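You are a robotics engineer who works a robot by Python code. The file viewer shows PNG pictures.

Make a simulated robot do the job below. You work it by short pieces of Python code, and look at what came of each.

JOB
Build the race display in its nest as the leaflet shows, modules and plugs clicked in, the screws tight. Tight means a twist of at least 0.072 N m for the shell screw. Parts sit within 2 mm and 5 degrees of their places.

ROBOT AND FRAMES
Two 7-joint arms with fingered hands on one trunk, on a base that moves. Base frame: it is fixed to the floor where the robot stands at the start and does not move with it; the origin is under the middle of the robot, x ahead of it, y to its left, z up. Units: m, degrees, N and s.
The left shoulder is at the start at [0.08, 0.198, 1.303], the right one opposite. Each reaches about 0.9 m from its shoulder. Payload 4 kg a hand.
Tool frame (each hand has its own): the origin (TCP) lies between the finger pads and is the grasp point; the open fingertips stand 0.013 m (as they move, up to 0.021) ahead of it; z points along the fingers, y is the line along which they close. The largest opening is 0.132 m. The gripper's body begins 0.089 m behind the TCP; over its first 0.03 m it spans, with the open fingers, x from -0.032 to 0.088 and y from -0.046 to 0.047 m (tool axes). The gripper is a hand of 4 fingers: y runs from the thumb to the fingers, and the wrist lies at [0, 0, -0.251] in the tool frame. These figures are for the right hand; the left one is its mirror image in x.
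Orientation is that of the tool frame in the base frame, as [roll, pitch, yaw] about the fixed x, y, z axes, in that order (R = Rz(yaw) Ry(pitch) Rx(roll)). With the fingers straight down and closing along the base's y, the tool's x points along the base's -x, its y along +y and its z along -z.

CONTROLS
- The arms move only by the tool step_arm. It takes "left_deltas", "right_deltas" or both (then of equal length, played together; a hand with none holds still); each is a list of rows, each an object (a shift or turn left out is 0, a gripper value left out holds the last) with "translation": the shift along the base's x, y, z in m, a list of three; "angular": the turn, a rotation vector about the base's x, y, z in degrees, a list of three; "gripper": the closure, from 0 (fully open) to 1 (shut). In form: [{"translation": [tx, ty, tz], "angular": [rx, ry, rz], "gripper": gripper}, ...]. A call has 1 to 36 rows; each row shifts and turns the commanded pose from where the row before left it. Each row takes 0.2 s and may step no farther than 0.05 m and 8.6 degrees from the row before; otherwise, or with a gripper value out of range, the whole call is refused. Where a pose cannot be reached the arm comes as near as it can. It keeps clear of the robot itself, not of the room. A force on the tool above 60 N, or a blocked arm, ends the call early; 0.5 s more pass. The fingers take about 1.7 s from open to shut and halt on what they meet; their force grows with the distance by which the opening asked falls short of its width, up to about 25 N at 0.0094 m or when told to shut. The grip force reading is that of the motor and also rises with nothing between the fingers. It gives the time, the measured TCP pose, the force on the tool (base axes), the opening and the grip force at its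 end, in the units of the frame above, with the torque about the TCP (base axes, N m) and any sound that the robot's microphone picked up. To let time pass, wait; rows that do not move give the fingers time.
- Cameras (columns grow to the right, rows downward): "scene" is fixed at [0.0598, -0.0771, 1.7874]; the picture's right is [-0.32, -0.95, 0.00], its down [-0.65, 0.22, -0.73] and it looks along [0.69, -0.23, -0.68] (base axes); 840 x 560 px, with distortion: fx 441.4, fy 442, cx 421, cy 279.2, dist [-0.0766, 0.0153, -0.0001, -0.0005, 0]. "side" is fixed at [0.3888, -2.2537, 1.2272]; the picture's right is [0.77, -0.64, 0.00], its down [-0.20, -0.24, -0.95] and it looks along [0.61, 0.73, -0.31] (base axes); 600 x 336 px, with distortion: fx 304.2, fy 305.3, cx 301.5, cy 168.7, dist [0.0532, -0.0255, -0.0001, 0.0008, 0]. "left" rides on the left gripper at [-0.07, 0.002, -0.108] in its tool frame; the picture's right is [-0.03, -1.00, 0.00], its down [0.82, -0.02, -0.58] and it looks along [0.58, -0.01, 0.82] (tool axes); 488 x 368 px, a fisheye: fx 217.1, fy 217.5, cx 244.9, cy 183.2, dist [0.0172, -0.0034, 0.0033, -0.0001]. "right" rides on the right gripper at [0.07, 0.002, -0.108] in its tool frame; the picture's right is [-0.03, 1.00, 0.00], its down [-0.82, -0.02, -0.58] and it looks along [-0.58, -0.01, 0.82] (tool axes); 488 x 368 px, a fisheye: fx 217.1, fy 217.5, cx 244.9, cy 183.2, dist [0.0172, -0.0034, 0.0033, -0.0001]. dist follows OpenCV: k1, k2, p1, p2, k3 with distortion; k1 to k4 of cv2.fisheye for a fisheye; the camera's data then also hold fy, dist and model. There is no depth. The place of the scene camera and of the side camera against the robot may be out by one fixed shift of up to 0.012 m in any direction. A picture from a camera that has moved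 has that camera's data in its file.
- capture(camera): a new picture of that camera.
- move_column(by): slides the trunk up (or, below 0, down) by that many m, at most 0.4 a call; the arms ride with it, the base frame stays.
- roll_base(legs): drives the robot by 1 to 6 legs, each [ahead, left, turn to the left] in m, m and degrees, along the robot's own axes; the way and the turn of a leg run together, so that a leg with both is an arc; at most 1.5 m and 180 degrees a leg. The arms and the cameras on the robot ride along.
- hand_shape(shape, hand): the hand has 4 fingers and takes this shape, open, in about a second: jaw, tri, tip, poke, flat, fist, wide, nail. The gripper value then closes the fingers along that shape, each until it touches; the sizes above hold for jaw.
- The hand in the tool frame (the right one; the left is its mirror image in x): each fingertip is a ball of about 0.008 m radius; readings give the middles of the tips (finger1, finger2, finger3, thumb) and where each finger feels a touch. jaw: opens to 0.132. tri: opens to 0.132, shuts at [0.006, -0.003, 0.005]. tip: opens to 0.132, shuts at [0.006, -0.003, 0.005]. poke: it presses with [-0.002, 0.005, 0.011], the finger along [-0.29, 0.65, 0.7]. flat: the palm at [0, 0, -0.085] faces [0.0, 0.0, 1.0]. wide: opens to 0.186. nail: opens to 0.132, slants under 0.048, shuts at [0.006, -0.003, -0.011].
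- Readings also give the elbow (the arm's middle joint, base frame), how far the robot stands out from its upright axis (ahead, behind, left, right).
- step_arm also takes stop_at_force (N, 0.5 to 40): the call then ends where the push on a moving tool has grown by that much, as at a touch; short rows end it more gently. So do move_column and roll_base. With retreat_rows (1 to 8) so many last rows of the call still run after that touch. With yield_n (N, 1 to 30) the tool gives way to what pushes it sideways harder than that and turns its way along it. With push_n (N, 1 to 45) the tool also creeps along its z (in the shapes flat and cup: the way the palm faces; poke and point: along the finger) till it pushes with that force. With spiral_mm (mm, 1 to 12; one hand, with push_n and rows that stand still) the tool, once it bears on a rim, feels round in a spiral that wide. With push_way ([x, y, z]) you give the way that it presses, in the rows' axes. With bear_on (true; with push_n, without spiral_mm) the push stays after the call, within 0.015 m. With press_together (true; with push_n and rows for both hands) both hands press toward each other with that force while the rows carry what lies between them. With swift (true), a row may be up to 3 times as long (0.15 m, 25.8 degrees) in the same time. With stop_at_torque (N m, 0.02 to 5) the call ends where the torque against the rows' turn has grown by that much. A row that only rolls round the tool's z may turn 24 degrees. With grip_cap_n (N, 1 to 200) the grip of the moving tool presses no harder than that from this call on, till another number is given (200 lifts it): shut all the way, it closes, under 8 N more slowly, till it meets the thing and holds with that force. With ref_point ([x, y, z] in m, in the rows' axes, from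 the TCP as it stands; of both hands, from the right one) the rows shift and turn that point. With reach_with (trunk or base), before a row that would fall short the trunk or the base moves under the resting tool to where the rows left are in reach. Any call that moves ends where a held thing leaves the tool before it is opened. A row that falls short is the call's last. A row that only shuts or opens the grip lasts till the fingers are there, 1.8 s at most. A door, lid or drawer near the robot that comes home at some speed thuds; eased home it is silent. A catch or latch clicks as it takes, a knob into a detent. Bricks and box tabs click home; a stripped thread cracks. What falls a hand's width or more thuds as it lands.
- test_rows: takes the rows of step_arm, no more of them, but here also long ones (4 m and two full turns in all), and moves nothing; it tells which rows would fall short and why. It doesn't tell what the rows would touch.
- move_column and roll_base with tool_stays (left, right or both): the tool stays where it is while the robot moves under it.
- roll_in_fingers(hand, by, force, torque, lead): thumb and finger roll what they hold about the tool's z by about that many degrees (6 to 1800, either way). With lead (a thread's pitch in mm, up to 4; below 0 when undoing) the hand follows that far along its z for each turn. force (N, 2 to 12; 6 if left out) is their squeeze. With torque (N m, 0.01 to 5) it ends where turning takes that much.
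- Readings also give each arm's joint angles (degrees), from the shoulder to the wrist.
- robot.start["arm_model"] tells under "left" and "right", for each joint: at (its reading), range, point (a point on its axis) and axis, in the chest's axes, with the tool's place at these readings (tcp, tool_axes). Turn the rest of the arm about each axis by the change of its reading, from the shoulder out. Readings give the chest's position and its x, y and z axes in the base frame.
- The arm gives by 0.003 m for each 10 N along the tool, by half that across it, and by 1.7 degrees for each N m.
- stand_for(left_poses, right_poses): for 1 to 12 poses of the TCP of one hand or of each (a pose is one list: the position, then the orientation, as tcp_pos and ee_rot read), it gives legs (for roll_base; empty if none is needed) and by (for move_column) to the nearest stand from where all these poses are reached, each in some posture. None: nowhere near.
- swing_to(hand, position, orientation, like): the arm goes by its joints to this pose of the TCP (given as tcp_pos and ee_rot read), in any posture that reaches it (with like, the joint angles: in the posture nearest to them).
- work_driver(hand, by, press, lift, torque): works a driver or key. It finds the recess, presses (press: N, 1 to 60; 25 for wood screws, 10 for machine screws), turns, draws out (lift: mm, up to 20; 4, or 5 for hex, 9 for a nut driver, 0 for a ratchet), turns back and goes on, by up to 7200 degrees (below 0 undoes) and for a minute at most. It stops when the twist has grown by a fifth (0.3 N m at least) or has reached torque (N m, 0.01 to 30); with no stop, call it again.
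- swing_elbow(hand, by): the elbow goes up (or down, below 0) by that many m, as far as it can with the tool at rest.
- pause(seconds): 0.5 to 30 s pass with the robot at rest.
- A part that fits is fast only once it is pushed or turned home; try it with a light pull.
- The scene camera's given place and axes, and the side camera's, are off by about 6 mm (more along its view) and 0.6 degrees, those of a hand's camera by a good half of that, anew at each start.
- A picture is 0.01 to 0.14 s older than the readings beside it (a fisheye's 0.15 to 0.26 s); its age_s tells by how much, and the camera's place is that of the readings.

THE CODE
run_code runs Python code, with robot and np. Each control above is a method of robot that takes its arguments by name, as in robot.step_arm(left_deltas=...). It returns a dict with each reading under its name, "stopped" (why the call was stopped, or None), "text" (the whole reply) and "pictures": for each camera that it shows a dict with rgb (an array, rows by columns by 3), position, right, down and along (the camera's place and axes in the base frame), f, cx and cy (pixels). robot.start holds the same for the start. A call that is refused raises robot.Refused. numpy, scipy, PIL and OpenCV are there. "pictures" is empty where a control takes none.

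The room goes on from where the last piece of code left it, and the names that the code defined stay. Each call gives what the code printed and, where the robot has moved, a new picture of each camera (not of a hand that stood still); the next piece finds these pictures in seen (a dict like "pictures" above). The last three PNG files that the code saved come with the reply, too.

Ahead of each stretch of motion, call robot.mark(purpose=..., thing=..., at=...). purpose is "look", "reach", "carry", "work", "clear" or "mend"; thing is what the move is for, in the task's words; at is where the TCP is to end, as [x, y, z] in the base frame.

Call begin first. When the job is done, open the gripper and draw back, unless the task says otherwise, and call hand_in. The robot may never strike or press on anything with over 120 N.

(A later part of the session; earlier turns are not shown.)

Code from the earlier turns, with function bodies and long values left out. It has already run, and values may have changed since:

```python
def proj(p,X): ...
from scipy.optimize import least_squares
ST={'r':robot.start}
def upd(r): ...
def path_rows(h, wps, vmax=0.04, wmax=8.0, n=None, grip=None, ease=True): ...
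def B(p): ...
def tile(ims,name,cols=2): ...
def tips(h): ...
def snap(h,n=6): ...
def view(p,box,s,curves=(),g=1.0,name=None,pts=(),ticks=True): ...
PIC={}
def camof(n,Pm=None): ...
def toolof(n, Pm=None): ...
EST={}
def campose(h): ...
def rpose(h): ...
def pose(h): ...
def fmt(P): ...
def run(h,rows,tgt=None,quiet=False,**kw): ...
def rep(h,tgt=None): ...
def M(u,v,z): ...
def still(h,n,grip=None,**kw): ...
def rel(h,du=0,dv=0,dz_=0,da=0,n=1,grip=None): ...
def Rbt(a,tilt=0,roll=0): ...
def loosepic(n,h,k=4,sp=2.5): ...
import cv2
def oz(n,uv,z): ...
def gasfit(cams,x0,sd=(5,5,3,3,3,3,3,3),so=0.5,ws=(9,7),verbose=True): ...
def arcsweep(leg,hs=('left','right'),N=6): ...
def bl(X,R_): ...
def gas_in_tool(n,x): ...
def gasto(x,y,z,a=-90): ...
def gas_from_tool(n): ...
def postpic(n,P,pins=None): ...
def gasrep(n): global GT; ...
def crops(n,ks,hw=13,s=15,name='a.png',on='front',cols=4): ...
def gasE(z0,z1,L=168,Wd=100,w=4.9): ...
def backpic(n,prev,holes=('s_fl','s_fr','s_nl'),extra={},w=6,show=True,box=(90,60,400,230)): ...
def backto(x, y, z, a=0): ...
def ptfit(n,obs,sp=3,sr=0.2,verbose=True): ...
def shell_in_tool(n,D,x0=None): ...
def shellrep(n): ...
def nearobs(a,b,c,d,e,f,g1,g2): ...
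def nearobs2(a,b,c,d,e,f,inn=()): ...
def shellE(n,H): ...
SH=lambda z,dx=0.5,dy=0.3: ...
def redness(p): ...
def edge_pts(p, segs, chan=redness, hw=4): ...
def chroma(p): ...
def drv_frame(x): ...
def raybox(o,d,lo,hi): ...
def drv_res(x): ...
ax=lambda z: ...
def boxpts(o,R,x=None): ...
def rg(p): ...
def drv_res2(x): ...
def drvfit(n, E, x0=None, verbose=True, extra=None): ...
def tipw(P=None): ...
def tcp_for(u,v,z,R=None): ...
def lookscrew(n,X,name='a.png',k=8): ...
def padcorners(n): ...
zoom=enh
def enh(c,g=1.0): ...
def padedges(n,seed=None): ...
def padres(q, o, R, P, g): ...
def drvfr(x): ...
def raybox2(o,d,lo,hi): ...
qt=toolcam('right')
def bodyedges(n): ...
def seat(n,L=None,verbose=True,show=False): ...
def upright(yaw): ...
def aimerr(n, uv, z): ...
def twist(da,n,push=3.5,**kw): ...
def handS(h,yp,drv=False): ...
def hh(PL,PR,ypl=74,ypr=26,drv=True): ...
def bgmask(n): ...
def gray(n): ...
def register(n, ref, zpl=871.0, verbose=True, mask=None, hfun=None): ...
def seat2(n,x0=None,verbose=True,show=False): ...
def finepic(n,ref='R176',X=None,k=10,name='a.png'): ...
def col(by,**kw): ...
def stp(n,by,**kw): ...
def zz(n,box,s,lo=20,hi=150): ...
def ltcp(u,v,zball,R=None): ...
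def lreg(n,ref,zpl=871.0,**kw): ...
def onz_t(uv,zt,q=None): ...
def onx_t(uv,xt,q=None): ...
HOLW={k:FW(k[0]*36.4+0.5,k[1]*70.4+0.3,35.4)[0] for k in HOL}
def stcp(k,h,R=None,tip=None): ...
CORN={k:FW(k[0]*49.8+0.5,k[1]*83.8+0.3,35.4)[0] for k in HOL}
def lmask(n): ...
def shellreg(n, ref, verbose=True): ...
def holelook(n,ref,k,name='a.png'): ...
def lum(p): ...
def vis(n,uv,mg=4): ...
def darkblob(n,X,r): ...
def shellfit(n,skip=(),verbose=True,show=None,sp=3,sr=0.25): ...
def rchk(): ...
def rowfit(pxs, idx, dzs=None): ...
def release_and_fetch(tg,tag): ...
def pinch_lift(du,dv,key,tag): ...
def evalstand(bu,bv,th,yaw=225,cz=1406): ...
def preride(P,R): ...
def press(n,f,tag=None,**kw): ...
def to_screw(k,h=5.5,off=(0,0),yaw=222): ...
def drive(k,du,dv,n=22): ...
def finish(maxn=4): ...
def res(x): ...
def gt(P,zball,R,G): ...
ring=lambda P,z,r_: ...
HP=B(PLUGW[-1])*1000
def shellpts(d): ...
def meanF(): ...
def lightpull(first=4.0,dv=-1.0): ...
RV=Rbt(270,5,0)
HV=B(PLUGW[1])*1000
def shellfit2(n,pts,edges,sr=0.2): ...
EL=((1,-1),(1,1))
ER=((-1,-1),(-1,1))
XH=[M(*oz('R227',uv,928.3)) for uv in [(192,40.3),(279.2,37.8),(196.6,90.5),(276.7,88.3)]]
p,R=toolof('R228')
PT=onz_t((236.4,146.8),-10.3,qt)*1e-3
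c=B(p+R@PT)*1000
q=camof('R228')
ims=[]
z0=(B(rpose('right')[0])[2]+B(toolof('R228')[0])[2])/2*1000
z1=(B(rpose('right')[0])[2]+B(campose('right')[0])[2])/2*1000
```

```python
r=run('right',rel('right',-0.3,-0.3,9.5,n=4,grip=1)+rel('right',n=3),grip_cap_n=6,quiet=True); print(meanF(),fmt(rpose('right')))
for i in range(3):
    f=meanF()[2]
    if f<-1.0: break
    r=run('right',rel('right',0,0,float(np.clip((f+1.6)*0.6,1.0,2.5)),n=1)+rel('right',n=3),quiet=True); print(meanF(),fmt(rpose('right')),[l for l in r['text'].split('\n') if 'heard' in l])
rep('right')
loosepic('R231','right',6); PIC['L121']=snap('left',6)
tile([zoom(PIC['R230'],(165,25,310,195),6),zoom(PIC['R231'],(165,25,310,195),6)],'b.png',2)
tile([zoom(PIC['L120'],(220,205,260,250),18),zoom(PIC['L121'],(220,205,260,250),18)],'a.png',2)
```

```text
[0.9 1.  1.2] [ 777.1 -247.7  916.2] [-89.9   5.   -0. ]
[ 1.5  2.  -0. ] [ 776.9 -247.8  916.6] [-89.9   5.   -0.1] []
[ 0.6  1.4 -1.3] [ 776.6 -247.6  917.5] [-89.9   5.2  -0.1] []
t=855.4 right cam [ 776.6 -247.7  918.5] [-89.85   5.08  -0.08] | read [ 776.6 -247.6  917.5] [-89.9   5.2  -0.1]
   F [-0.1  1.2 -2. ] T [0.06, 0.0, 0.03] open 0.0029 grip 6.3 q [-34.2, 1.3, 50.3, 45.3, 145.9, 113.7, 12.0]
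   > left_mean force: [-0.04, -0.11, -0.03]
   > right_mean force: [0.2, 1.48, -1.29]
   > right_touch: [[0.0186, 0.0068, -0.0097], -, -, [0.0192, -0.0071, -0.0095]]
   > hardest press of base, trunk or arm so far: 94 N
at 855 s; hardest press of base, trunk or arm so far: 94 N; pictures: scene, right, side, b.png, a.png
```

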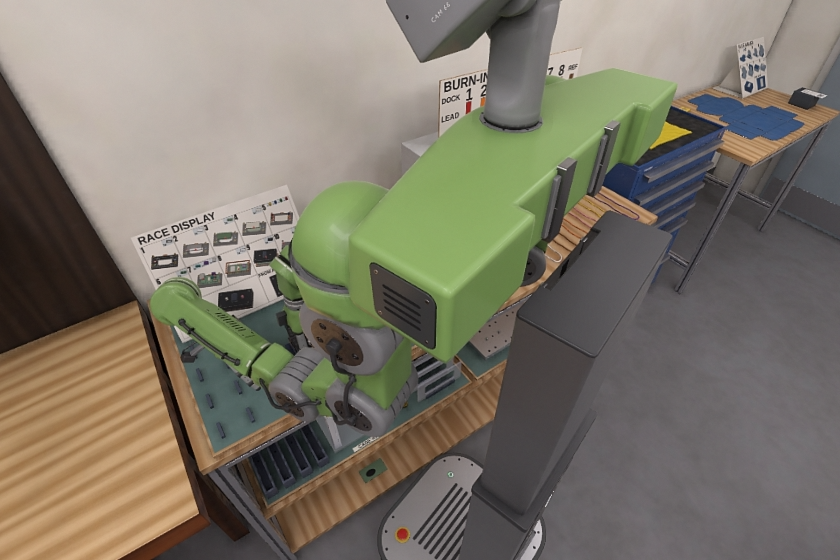

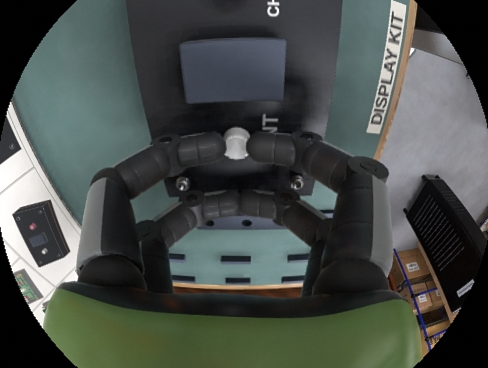

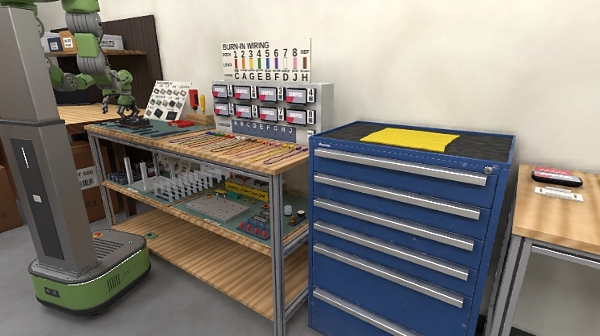

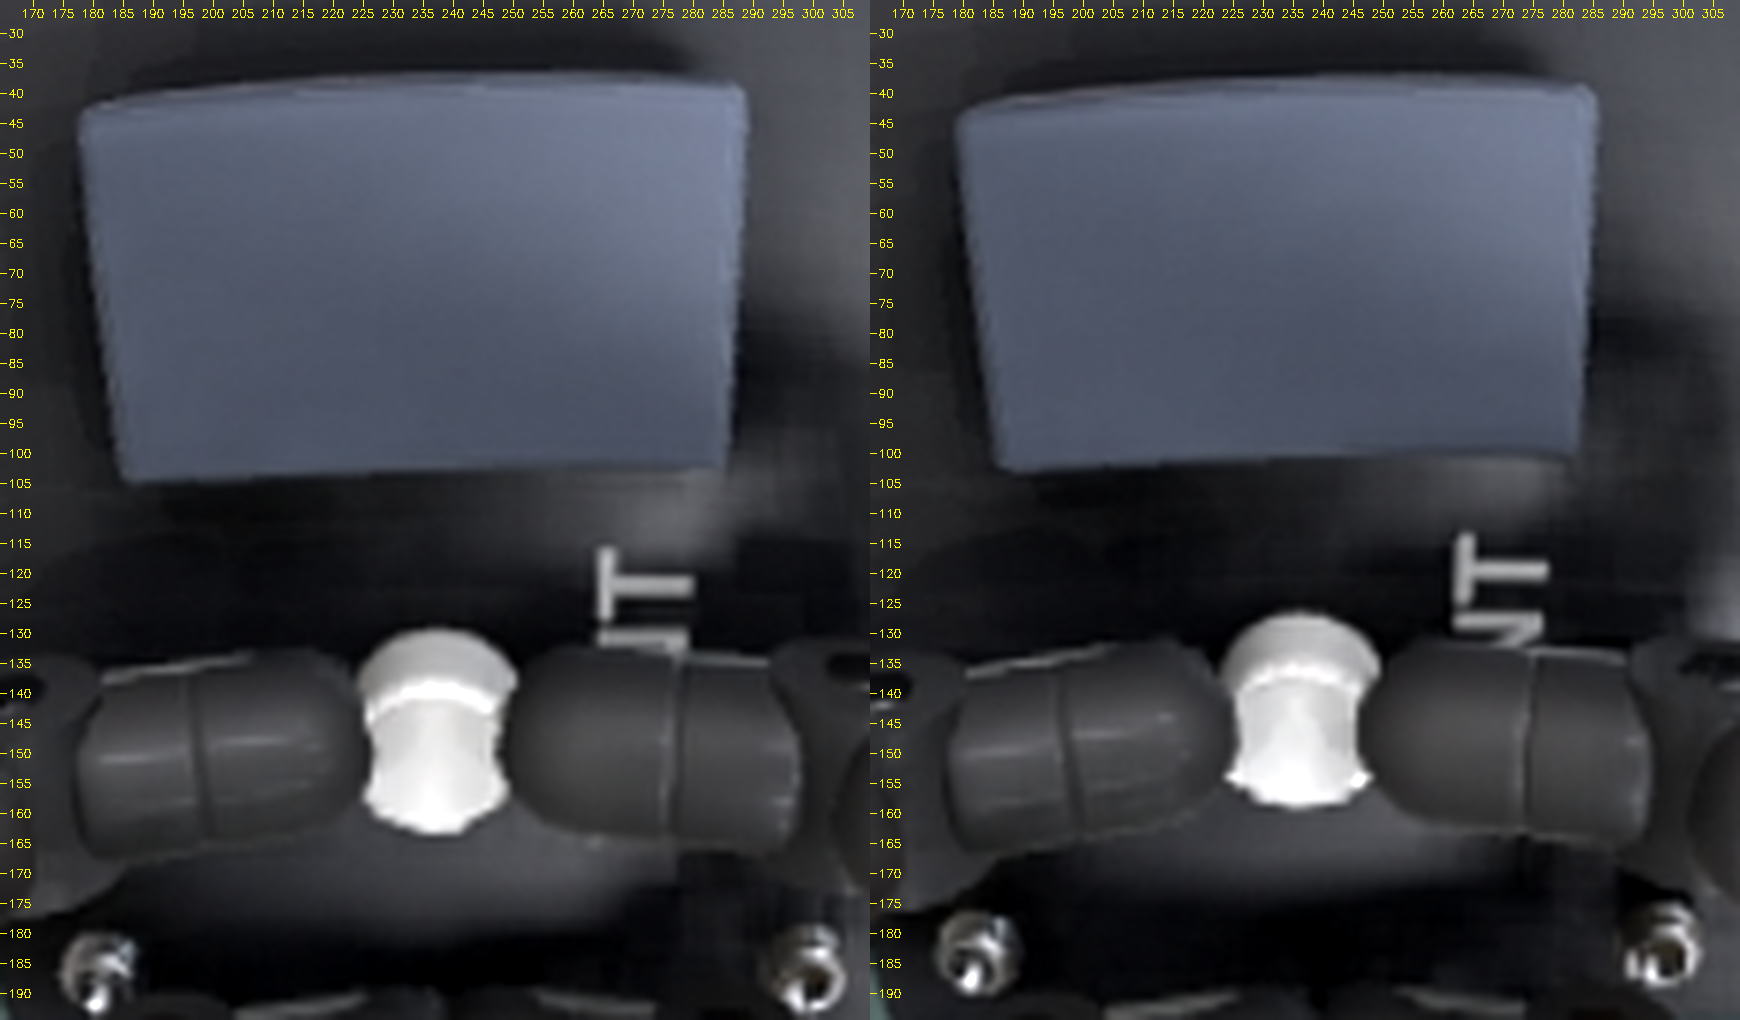

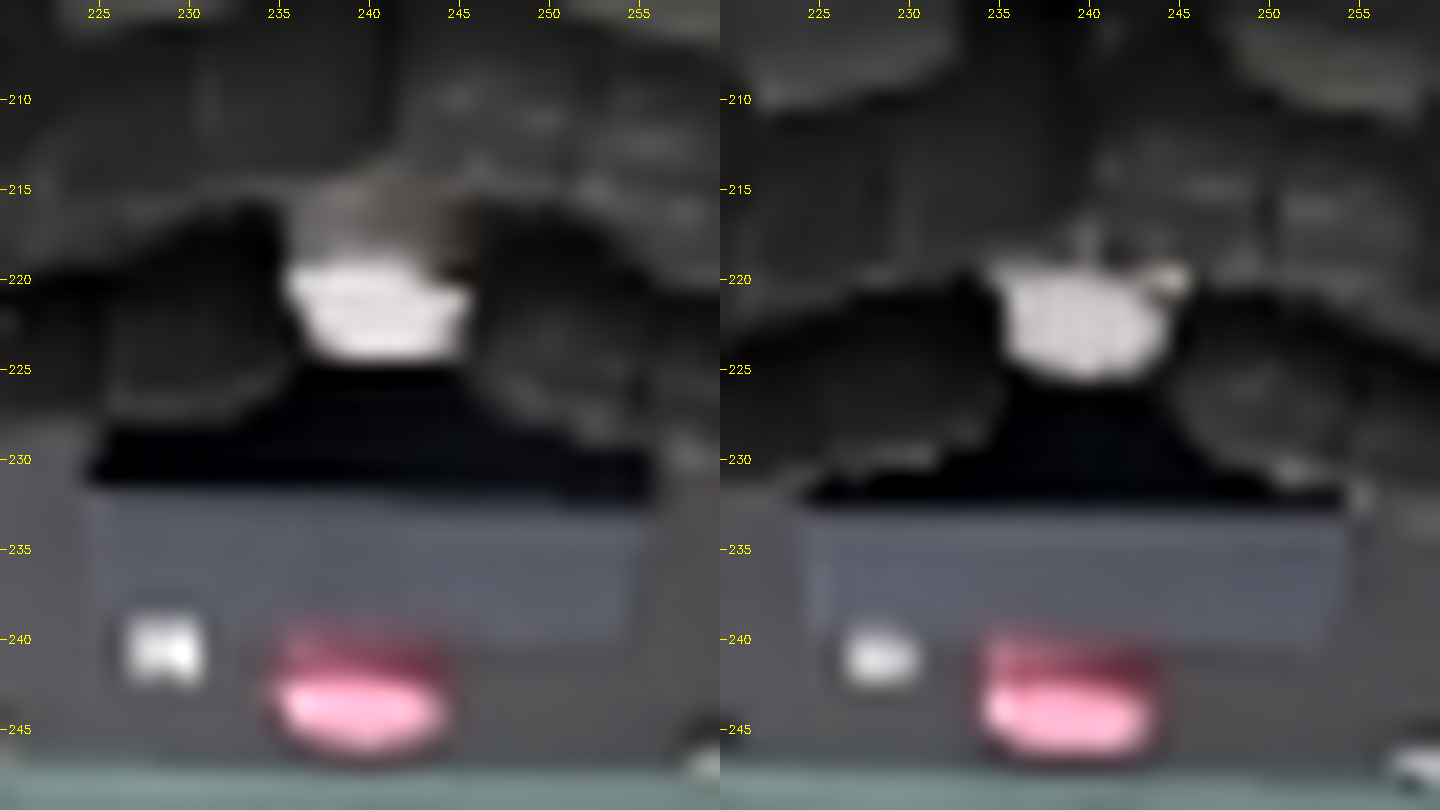

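```python
p,R=pose('right'); END=(M(765,-440,1000),Rbt(270,-12,0))
robot.mark(purpose='clear',thing='white plug',at=END[0].tolist())
still('right',1,grip=0.8,quiet=True)
run('right',rel('right',0,0,9,n=1,grip=0.78),quiet=True)
p,R=pose('right')
rows=path_rows('right',[(p+[0,0,0.03],None),END])
for i,w in enumerate(rows): w['gripper']=0.78 if i<2 else 0.0
r=run('right',rows+rel('right',n=2),END)
loosepic('R232','right',10); loosepic('L122','left',10)
tile([zoom(PIC['R232'],(170,140,320,295),9)],'a.png',1)
tile([zoom(PIC['L122'],(190,160,300,265),10)],'b.png',1)
```

```text
t=859.5 right cam [ 763.3 -438.7  996.2] [-89.61 -11.86   0.04] | read [ 764.3 -438.2  996.4] [-89.6 -11.8  -0. ] | aim [ 765. -440. 1000.] [-90. -12.  -0.]
   F [-0.5  0.1 -0.2] T [0.03, -0.01, 0.01] open 0.1317 grip 0.0 q [-23.8, -32.6, 87.9, 48.6, 113.0, 144.1, -21.5]
   > left_mean force: [-0.13, -0.04, 0.12]
   > right_mean force: [-0.16, -0.57, 0.54]
   > hardest press of base, trunk or arm so far: 94 N
at 859 s; hardest press of base, trunk or arm so far: 94 N; pictures: scene, right, side, a.png, b.png
```

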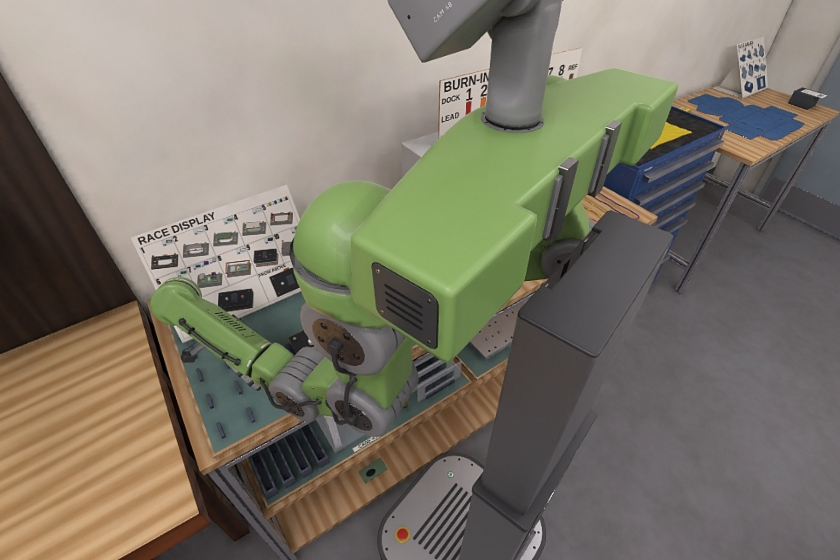

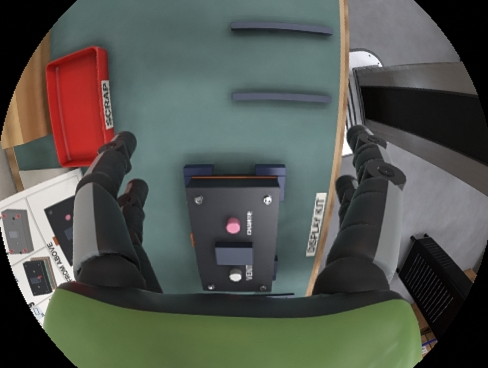

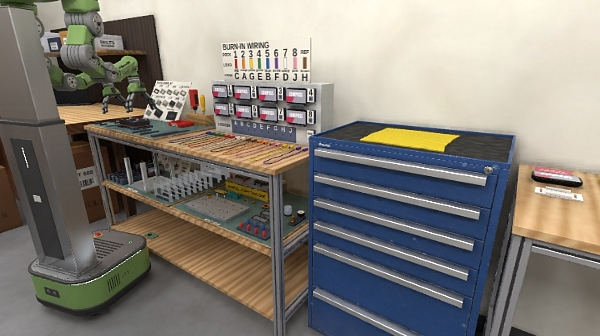

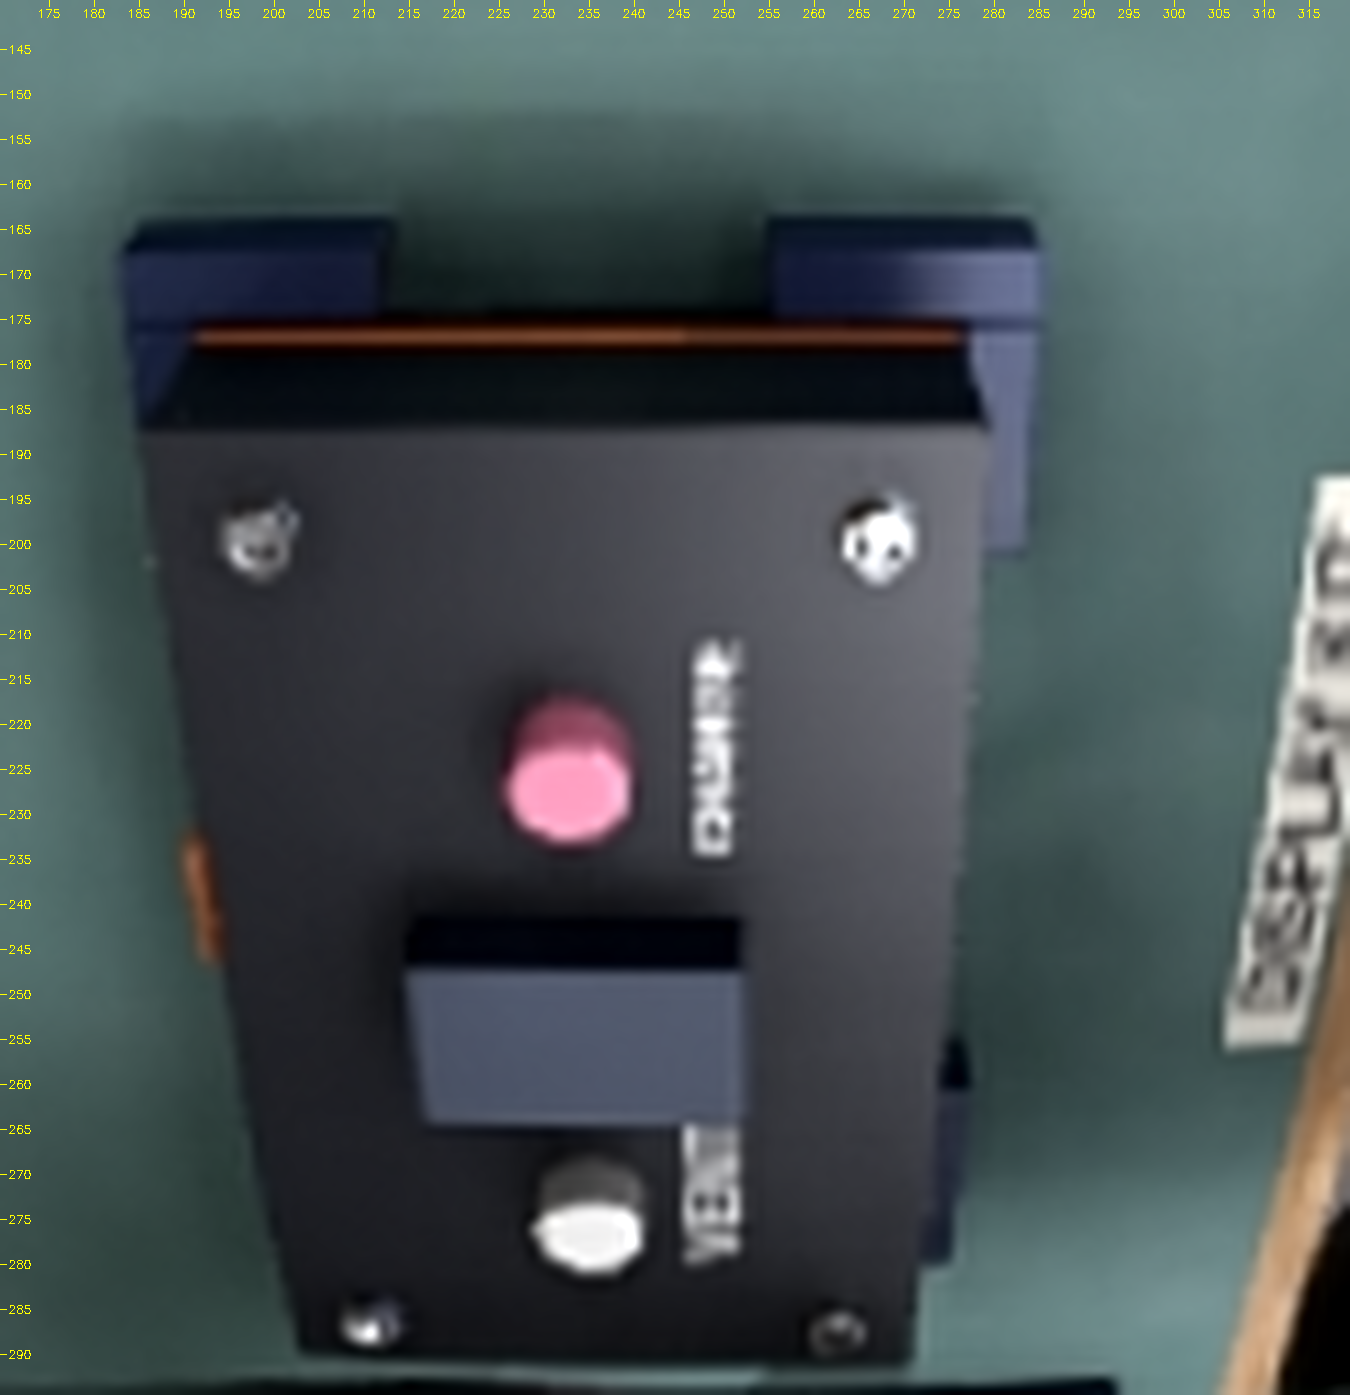

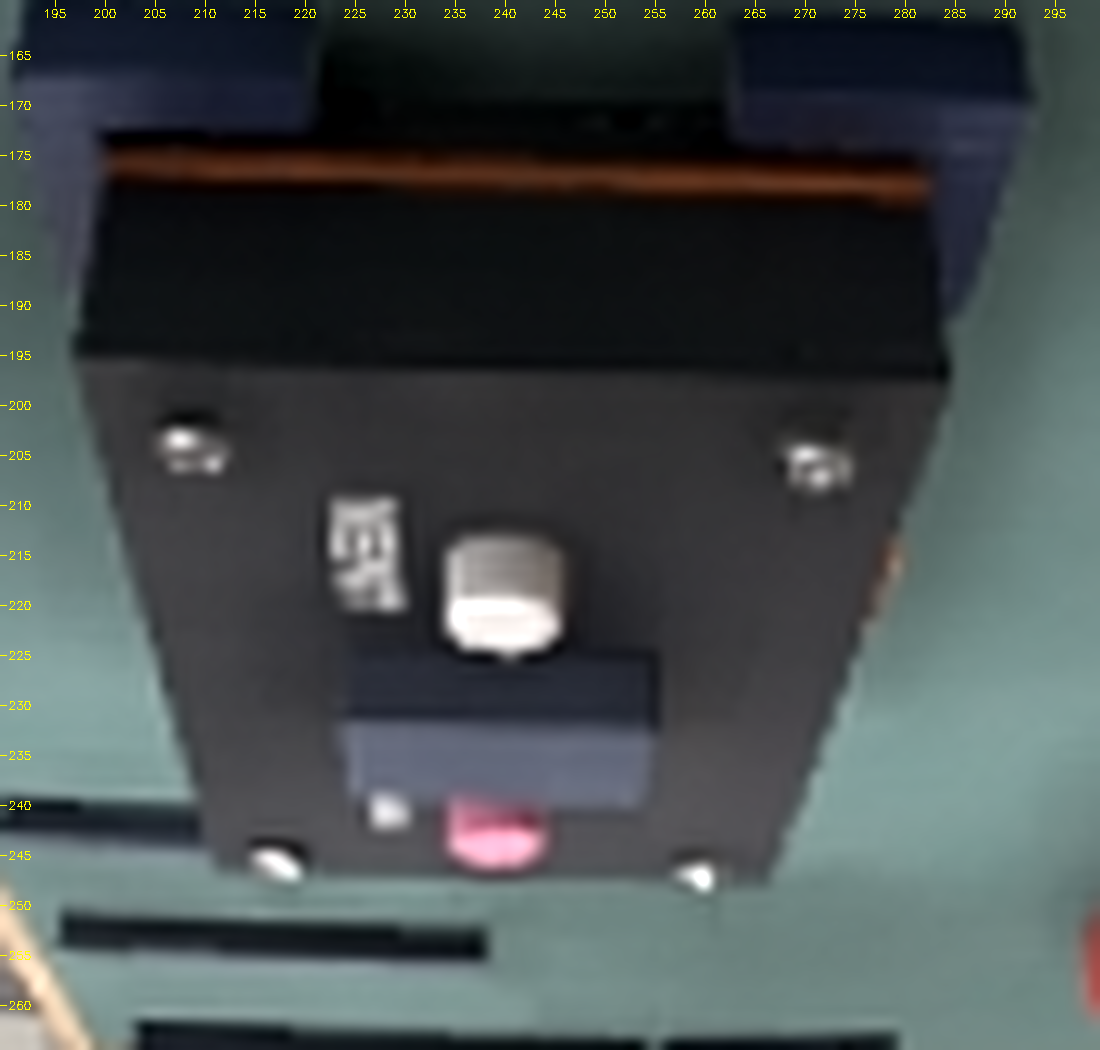

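```python
ptfit('R232',[(CORN[(1,-1)],(184.8,187.6)),(CORN[(-1,-1)],(279.5,187)),(CORN[(1,1)],(202.7,290)),(CORN[(-1,1)],(270.8,291))]+list(zip(XH,[(214.3,247.2),(252.2,247.4),(216.8,264.2),(252,264.8)])),sr=0.25)
ptfit('L122',[(CORN[(-1,1)],(196.8,195.4)),(CORN[(1,1)],(284.4,197.8)),(CORN[(-1,-1)],(211,246.6)),(CORN[(1,-1)],(266.5,248))]+list(zip(XH,[(253.7,240.3),(224.6,239.6),(255.3,232.4),(223.5,231.5)])),sr=0.25)
def tri2(a,b):
    qa,qb=camof('R232'),camof('L122')
    s=least_squares(lambda X:np.r_[proj(qa,M(*X))[0]-a,proj(qb,M(*X))[0]-b],[777,-305,925]); return np.round(s.x,1),np.round(s.fun,1)
print('pink',tri2((232.8,227.9),(239.1,244.1)),'hole',np.round(HP,1))
print('white',tri2((235,277),(239.8,222)),'hole',np.round(HV,1))
for k,a,b in (((1,-1),(198.3,200.5),(259.2,247.3)),((-1,-1),(267.3,200.3),(217.2,246)),((1,1),(210.6,287.2),(271.2,206.4)),((-1,1),(262.6,288),(208.8,204.6))): print(k,tri2(a,b),np.round(B(HOLW[k])*1000,1))
tile([zoom(PIC['R232'],(0,185,90,310),8),zoom(PIC['L122'],(395,120,488,260),7)],'a.png',2)
```

```text
R232 [ 1.58 -1.17  2.38  0.12 -0.01 -0.06] res [ 0.1 -0.2 -0.  -0.   0.3  0.2 -0.2  0.1  0.   0.   0.2  0.2 -0.4  0.1 -0.1 -0.3]
L122 [ 1.89  0.59  2.16  0.13 -0.04  0.1 ] res [-0.4  0.4  0.1  1.   0.   0.1  0.   0.5  0.3 -0.6 -0.3 -0.9  0.3 -0.3 -0.  -0.3]
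pink (array([ 776.6, -344.6,  926.1]), array([-0.2,  0. , -0.3, -0. ])) hole [ 776.7 -345.2  917. ]
white (array([ 777.6, -264.6,  926.1]), array([ 0., -0.,  0.,  0.])) hole [ 777.4 -265.6  917. ]
(1, -1) (array([ 812.1, -375.6,  919.9]), array([ 0.2, -0. ,  0.3,  0.1])) [ 812.8 -376.2  917. ]
(-1, -1) (array([ 739.1, -375. ,  919.9]), array([ 0.,  0.,  0., -0.])) [ 740.  -375.5  917. ]
(1, 1) (array([ 813.9, -234.3,  920.1]), array([ 0.2, -0. ,  0.2,  0. ])) [ 814.1 -235.4  917. ]
(-1, 1) (array([ 740.9, -233.7,  920.4]), array([-0.3, -0.1, -0.3,  0. ])) [ 741.3 -234.7  917. ]
at 859 s; hardest press of base, trunk or arm so far: 94 N; pictures: a.png
```

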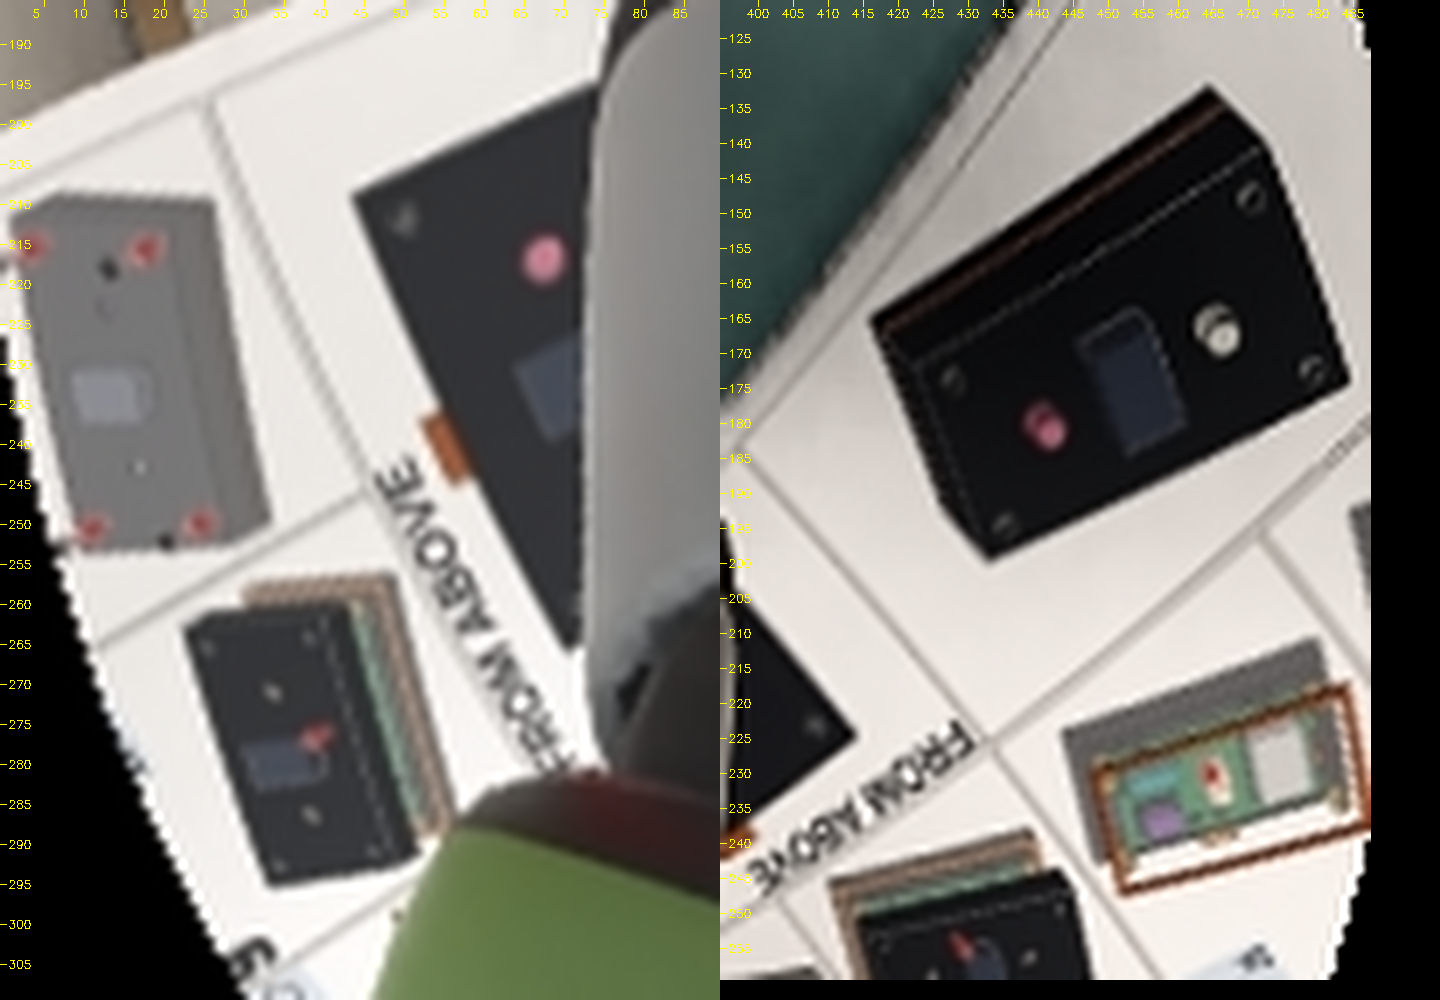

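```python
EST['right']=rpose('right'); EST['left']=rpose('left')
ER_=(M(790,-520,1075),pose('right')[1]); EL_=(M(765,-70,1050),pose('left')[1])
rr_=path_rows('right',[ER_],n=6); rl_=path_rows('left',[EL_],n=len(rr_))
tr=robot.test_rows(left_deltas=rl_,right_deltas=rr_)['text']; print(tr[:200])
if 'every row is in reach' in tr:
    robot.mark(purpose='clear',thing='race display',at=ER_[0].tolist())
    r=upd(robot.step_arm(left_deltas=rl_,right_deltas=rr_))
    for h in ('left','right'): EST[h]=campose(h); rep(h)
s0=robot.start['pictures']['side']['rgb']; s1=robot.capture(camera='side')['pictures']['side']['rgb']
up=lambda a:cv2.resize(a[60:290,70:350],None,fx=3.2,fy=3.2,interpolation=cv2.INTER_CUBIC)
tile([up(s0),up(s1)],'a.png',2)
```

```text
right hand would fall short: row 5, 6 (row 5: joint 3, 6 at its end (1 is at the shoulder); short by 0.009 m and 0.0 degrees; no clear posture reaches the last pose from here; it does with the base 0.
at 859 s; hardest press of base, trunk or arm so far: 94 N; pictures: scene, side, a.png
```

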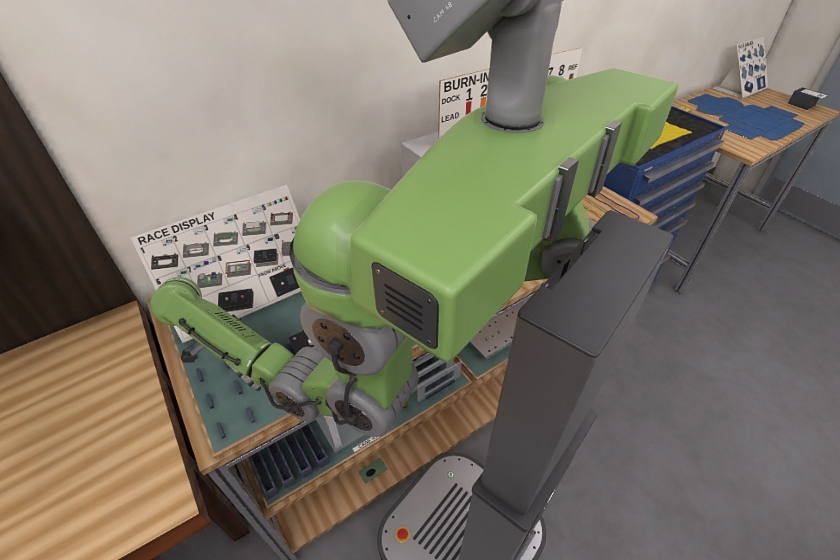

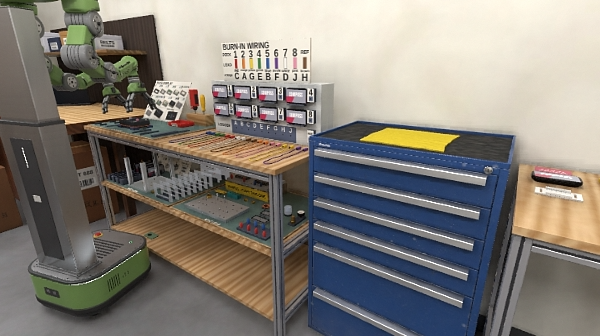

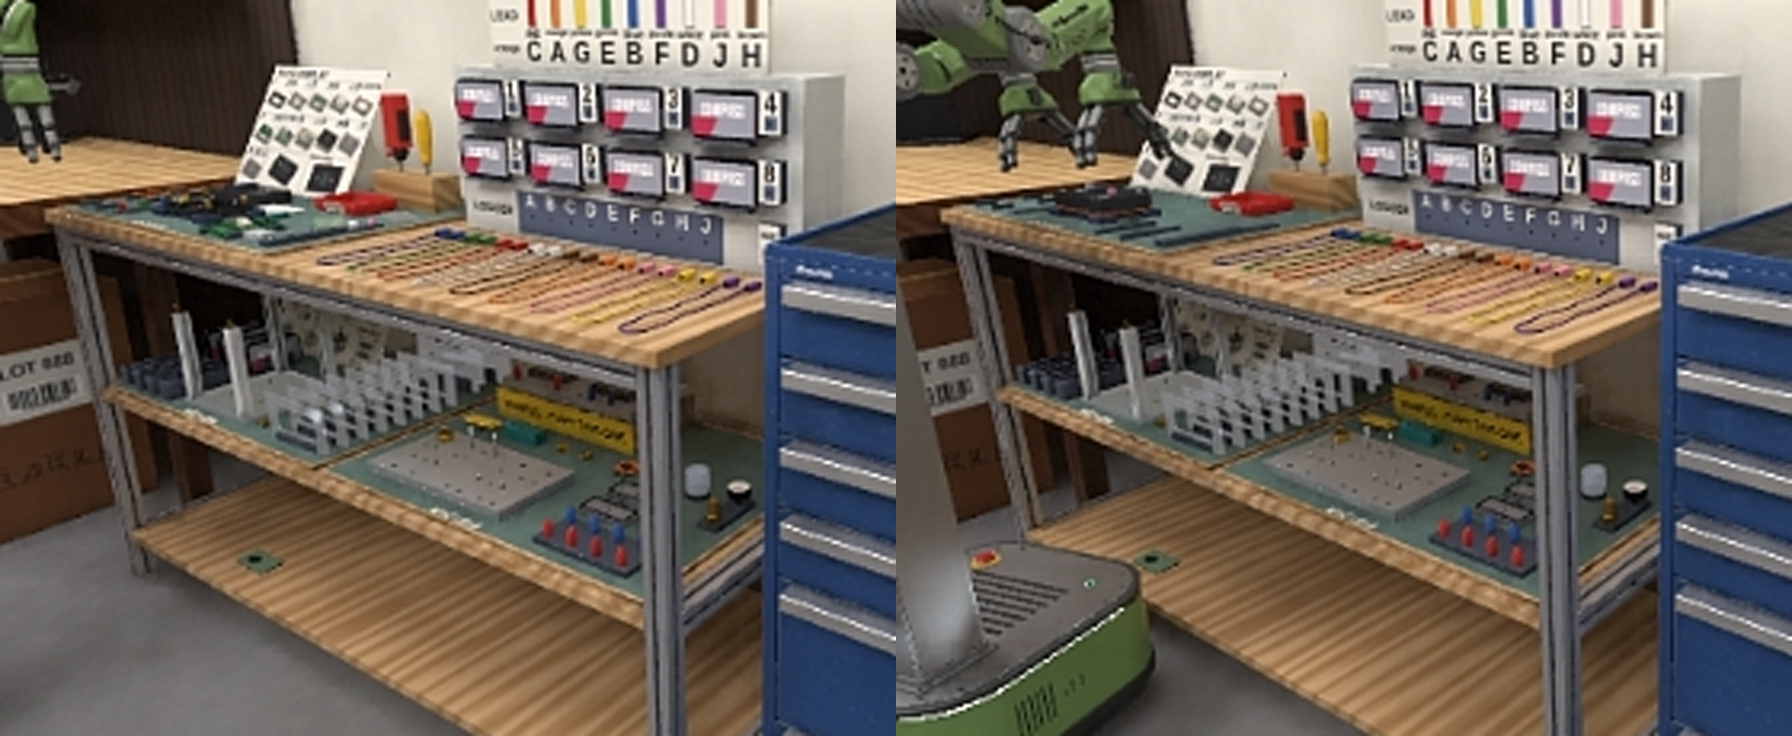

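```python
p=pose('right')[0]; hd=np.radians(ST['r']['robot x, y, heading'][2])
robot.mark(purpose='clear',thing='race display',at=(p-0.25*np.array([np.cos(hd),np.sin(hd),0])).tolist())
r=upd(robot.roll_base(legs=[[-0.25,0,0]]))
for h in ('left','right'): EST[h]=campose(h); rep(h)
sc=np.mean([robot.capture(camera='scene')['pictures']['scene']['rgb'].astype(np.float32) for i in range(6)],0).astype(np.uint8)
up=lambda a:cv2.resize(a[170:470,130:470],None,fx=2.8,fy=2.8,interpolation=cv2.INTER_CUBIC)
tile([up(robot.start['pictures']['scene']['rgb']),up(sc)],'a.png',2)
```

```text
t=861.9 left cam [ 536.7 -185.   965. ] [-89.63 -18.25   0.05] | read [ 534.5 -183.7  965.5] [-89.7 -18.3   0.2]
   F [ 0.2 -0.9  0.1] T [0.01, 0.01, -0.06] open 0.1315 grip 0.1 q [11.2, 2.3, 42.1, 62.4, 135.3, 151.0, -82.4]
   > hardest press of base, trunk or arm so far: 94 N
t=861.9 right cam [ 523.6 -505.6  997.1] [-89.57 -11.89   0.07] | read [ 523.4 -504.4  996.7] [-89.8 -12.    0.1]
   F [ 0.2 -0.4  0. ] T [0.01, -0.01, -0.01] open 0.1317 grip 0.1 q [-23.8, -32.4, 87.9, 48.4, 112.9, 144.2, -21.5]
   > hardest press of base, trunk or arm so far: 94 N
at 862 s; hardest press of base, trunk or arm so far: 94 N; pictures: scene, right, left, side, a.png
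```

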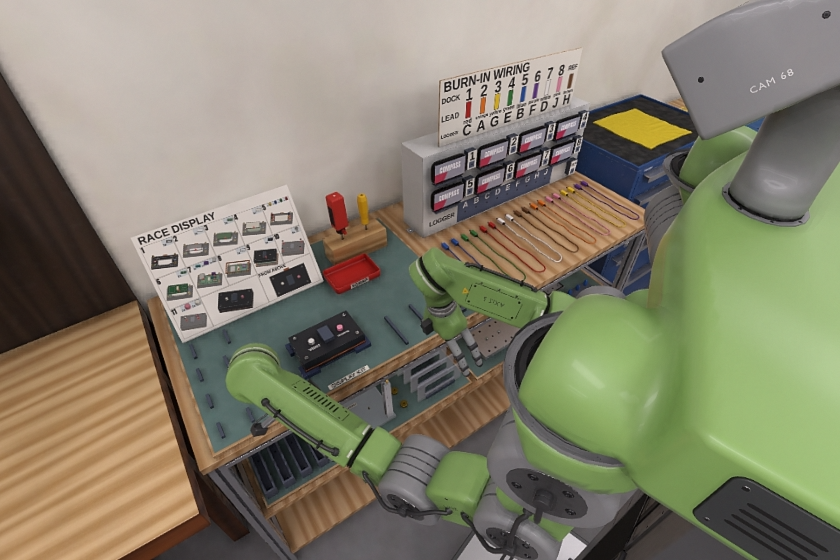

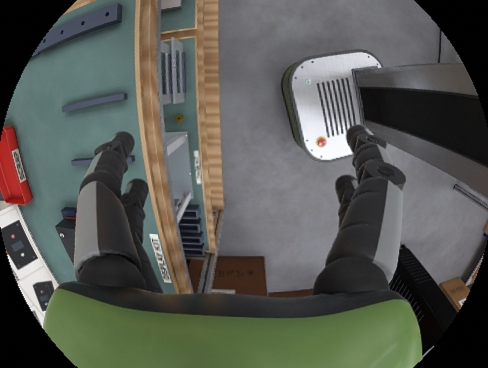

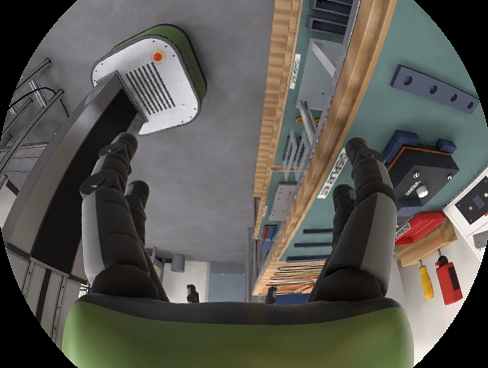

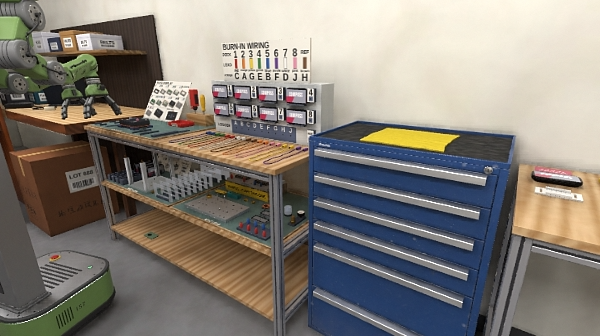

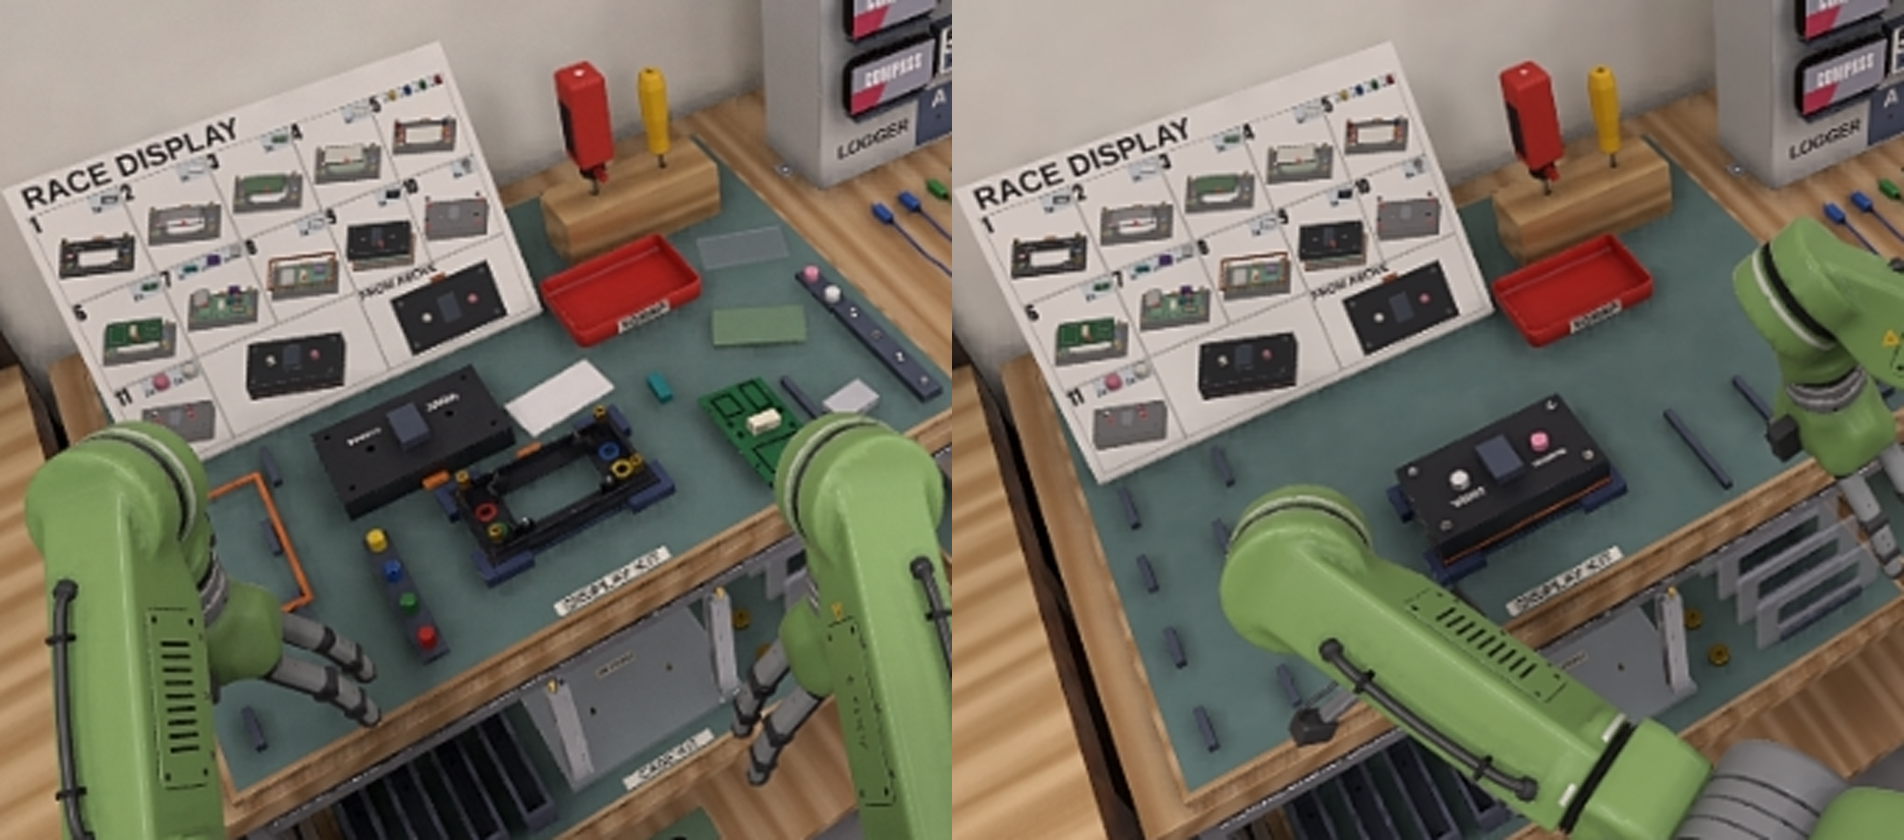

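Request:
hand_in()

```text
Handed in.
```

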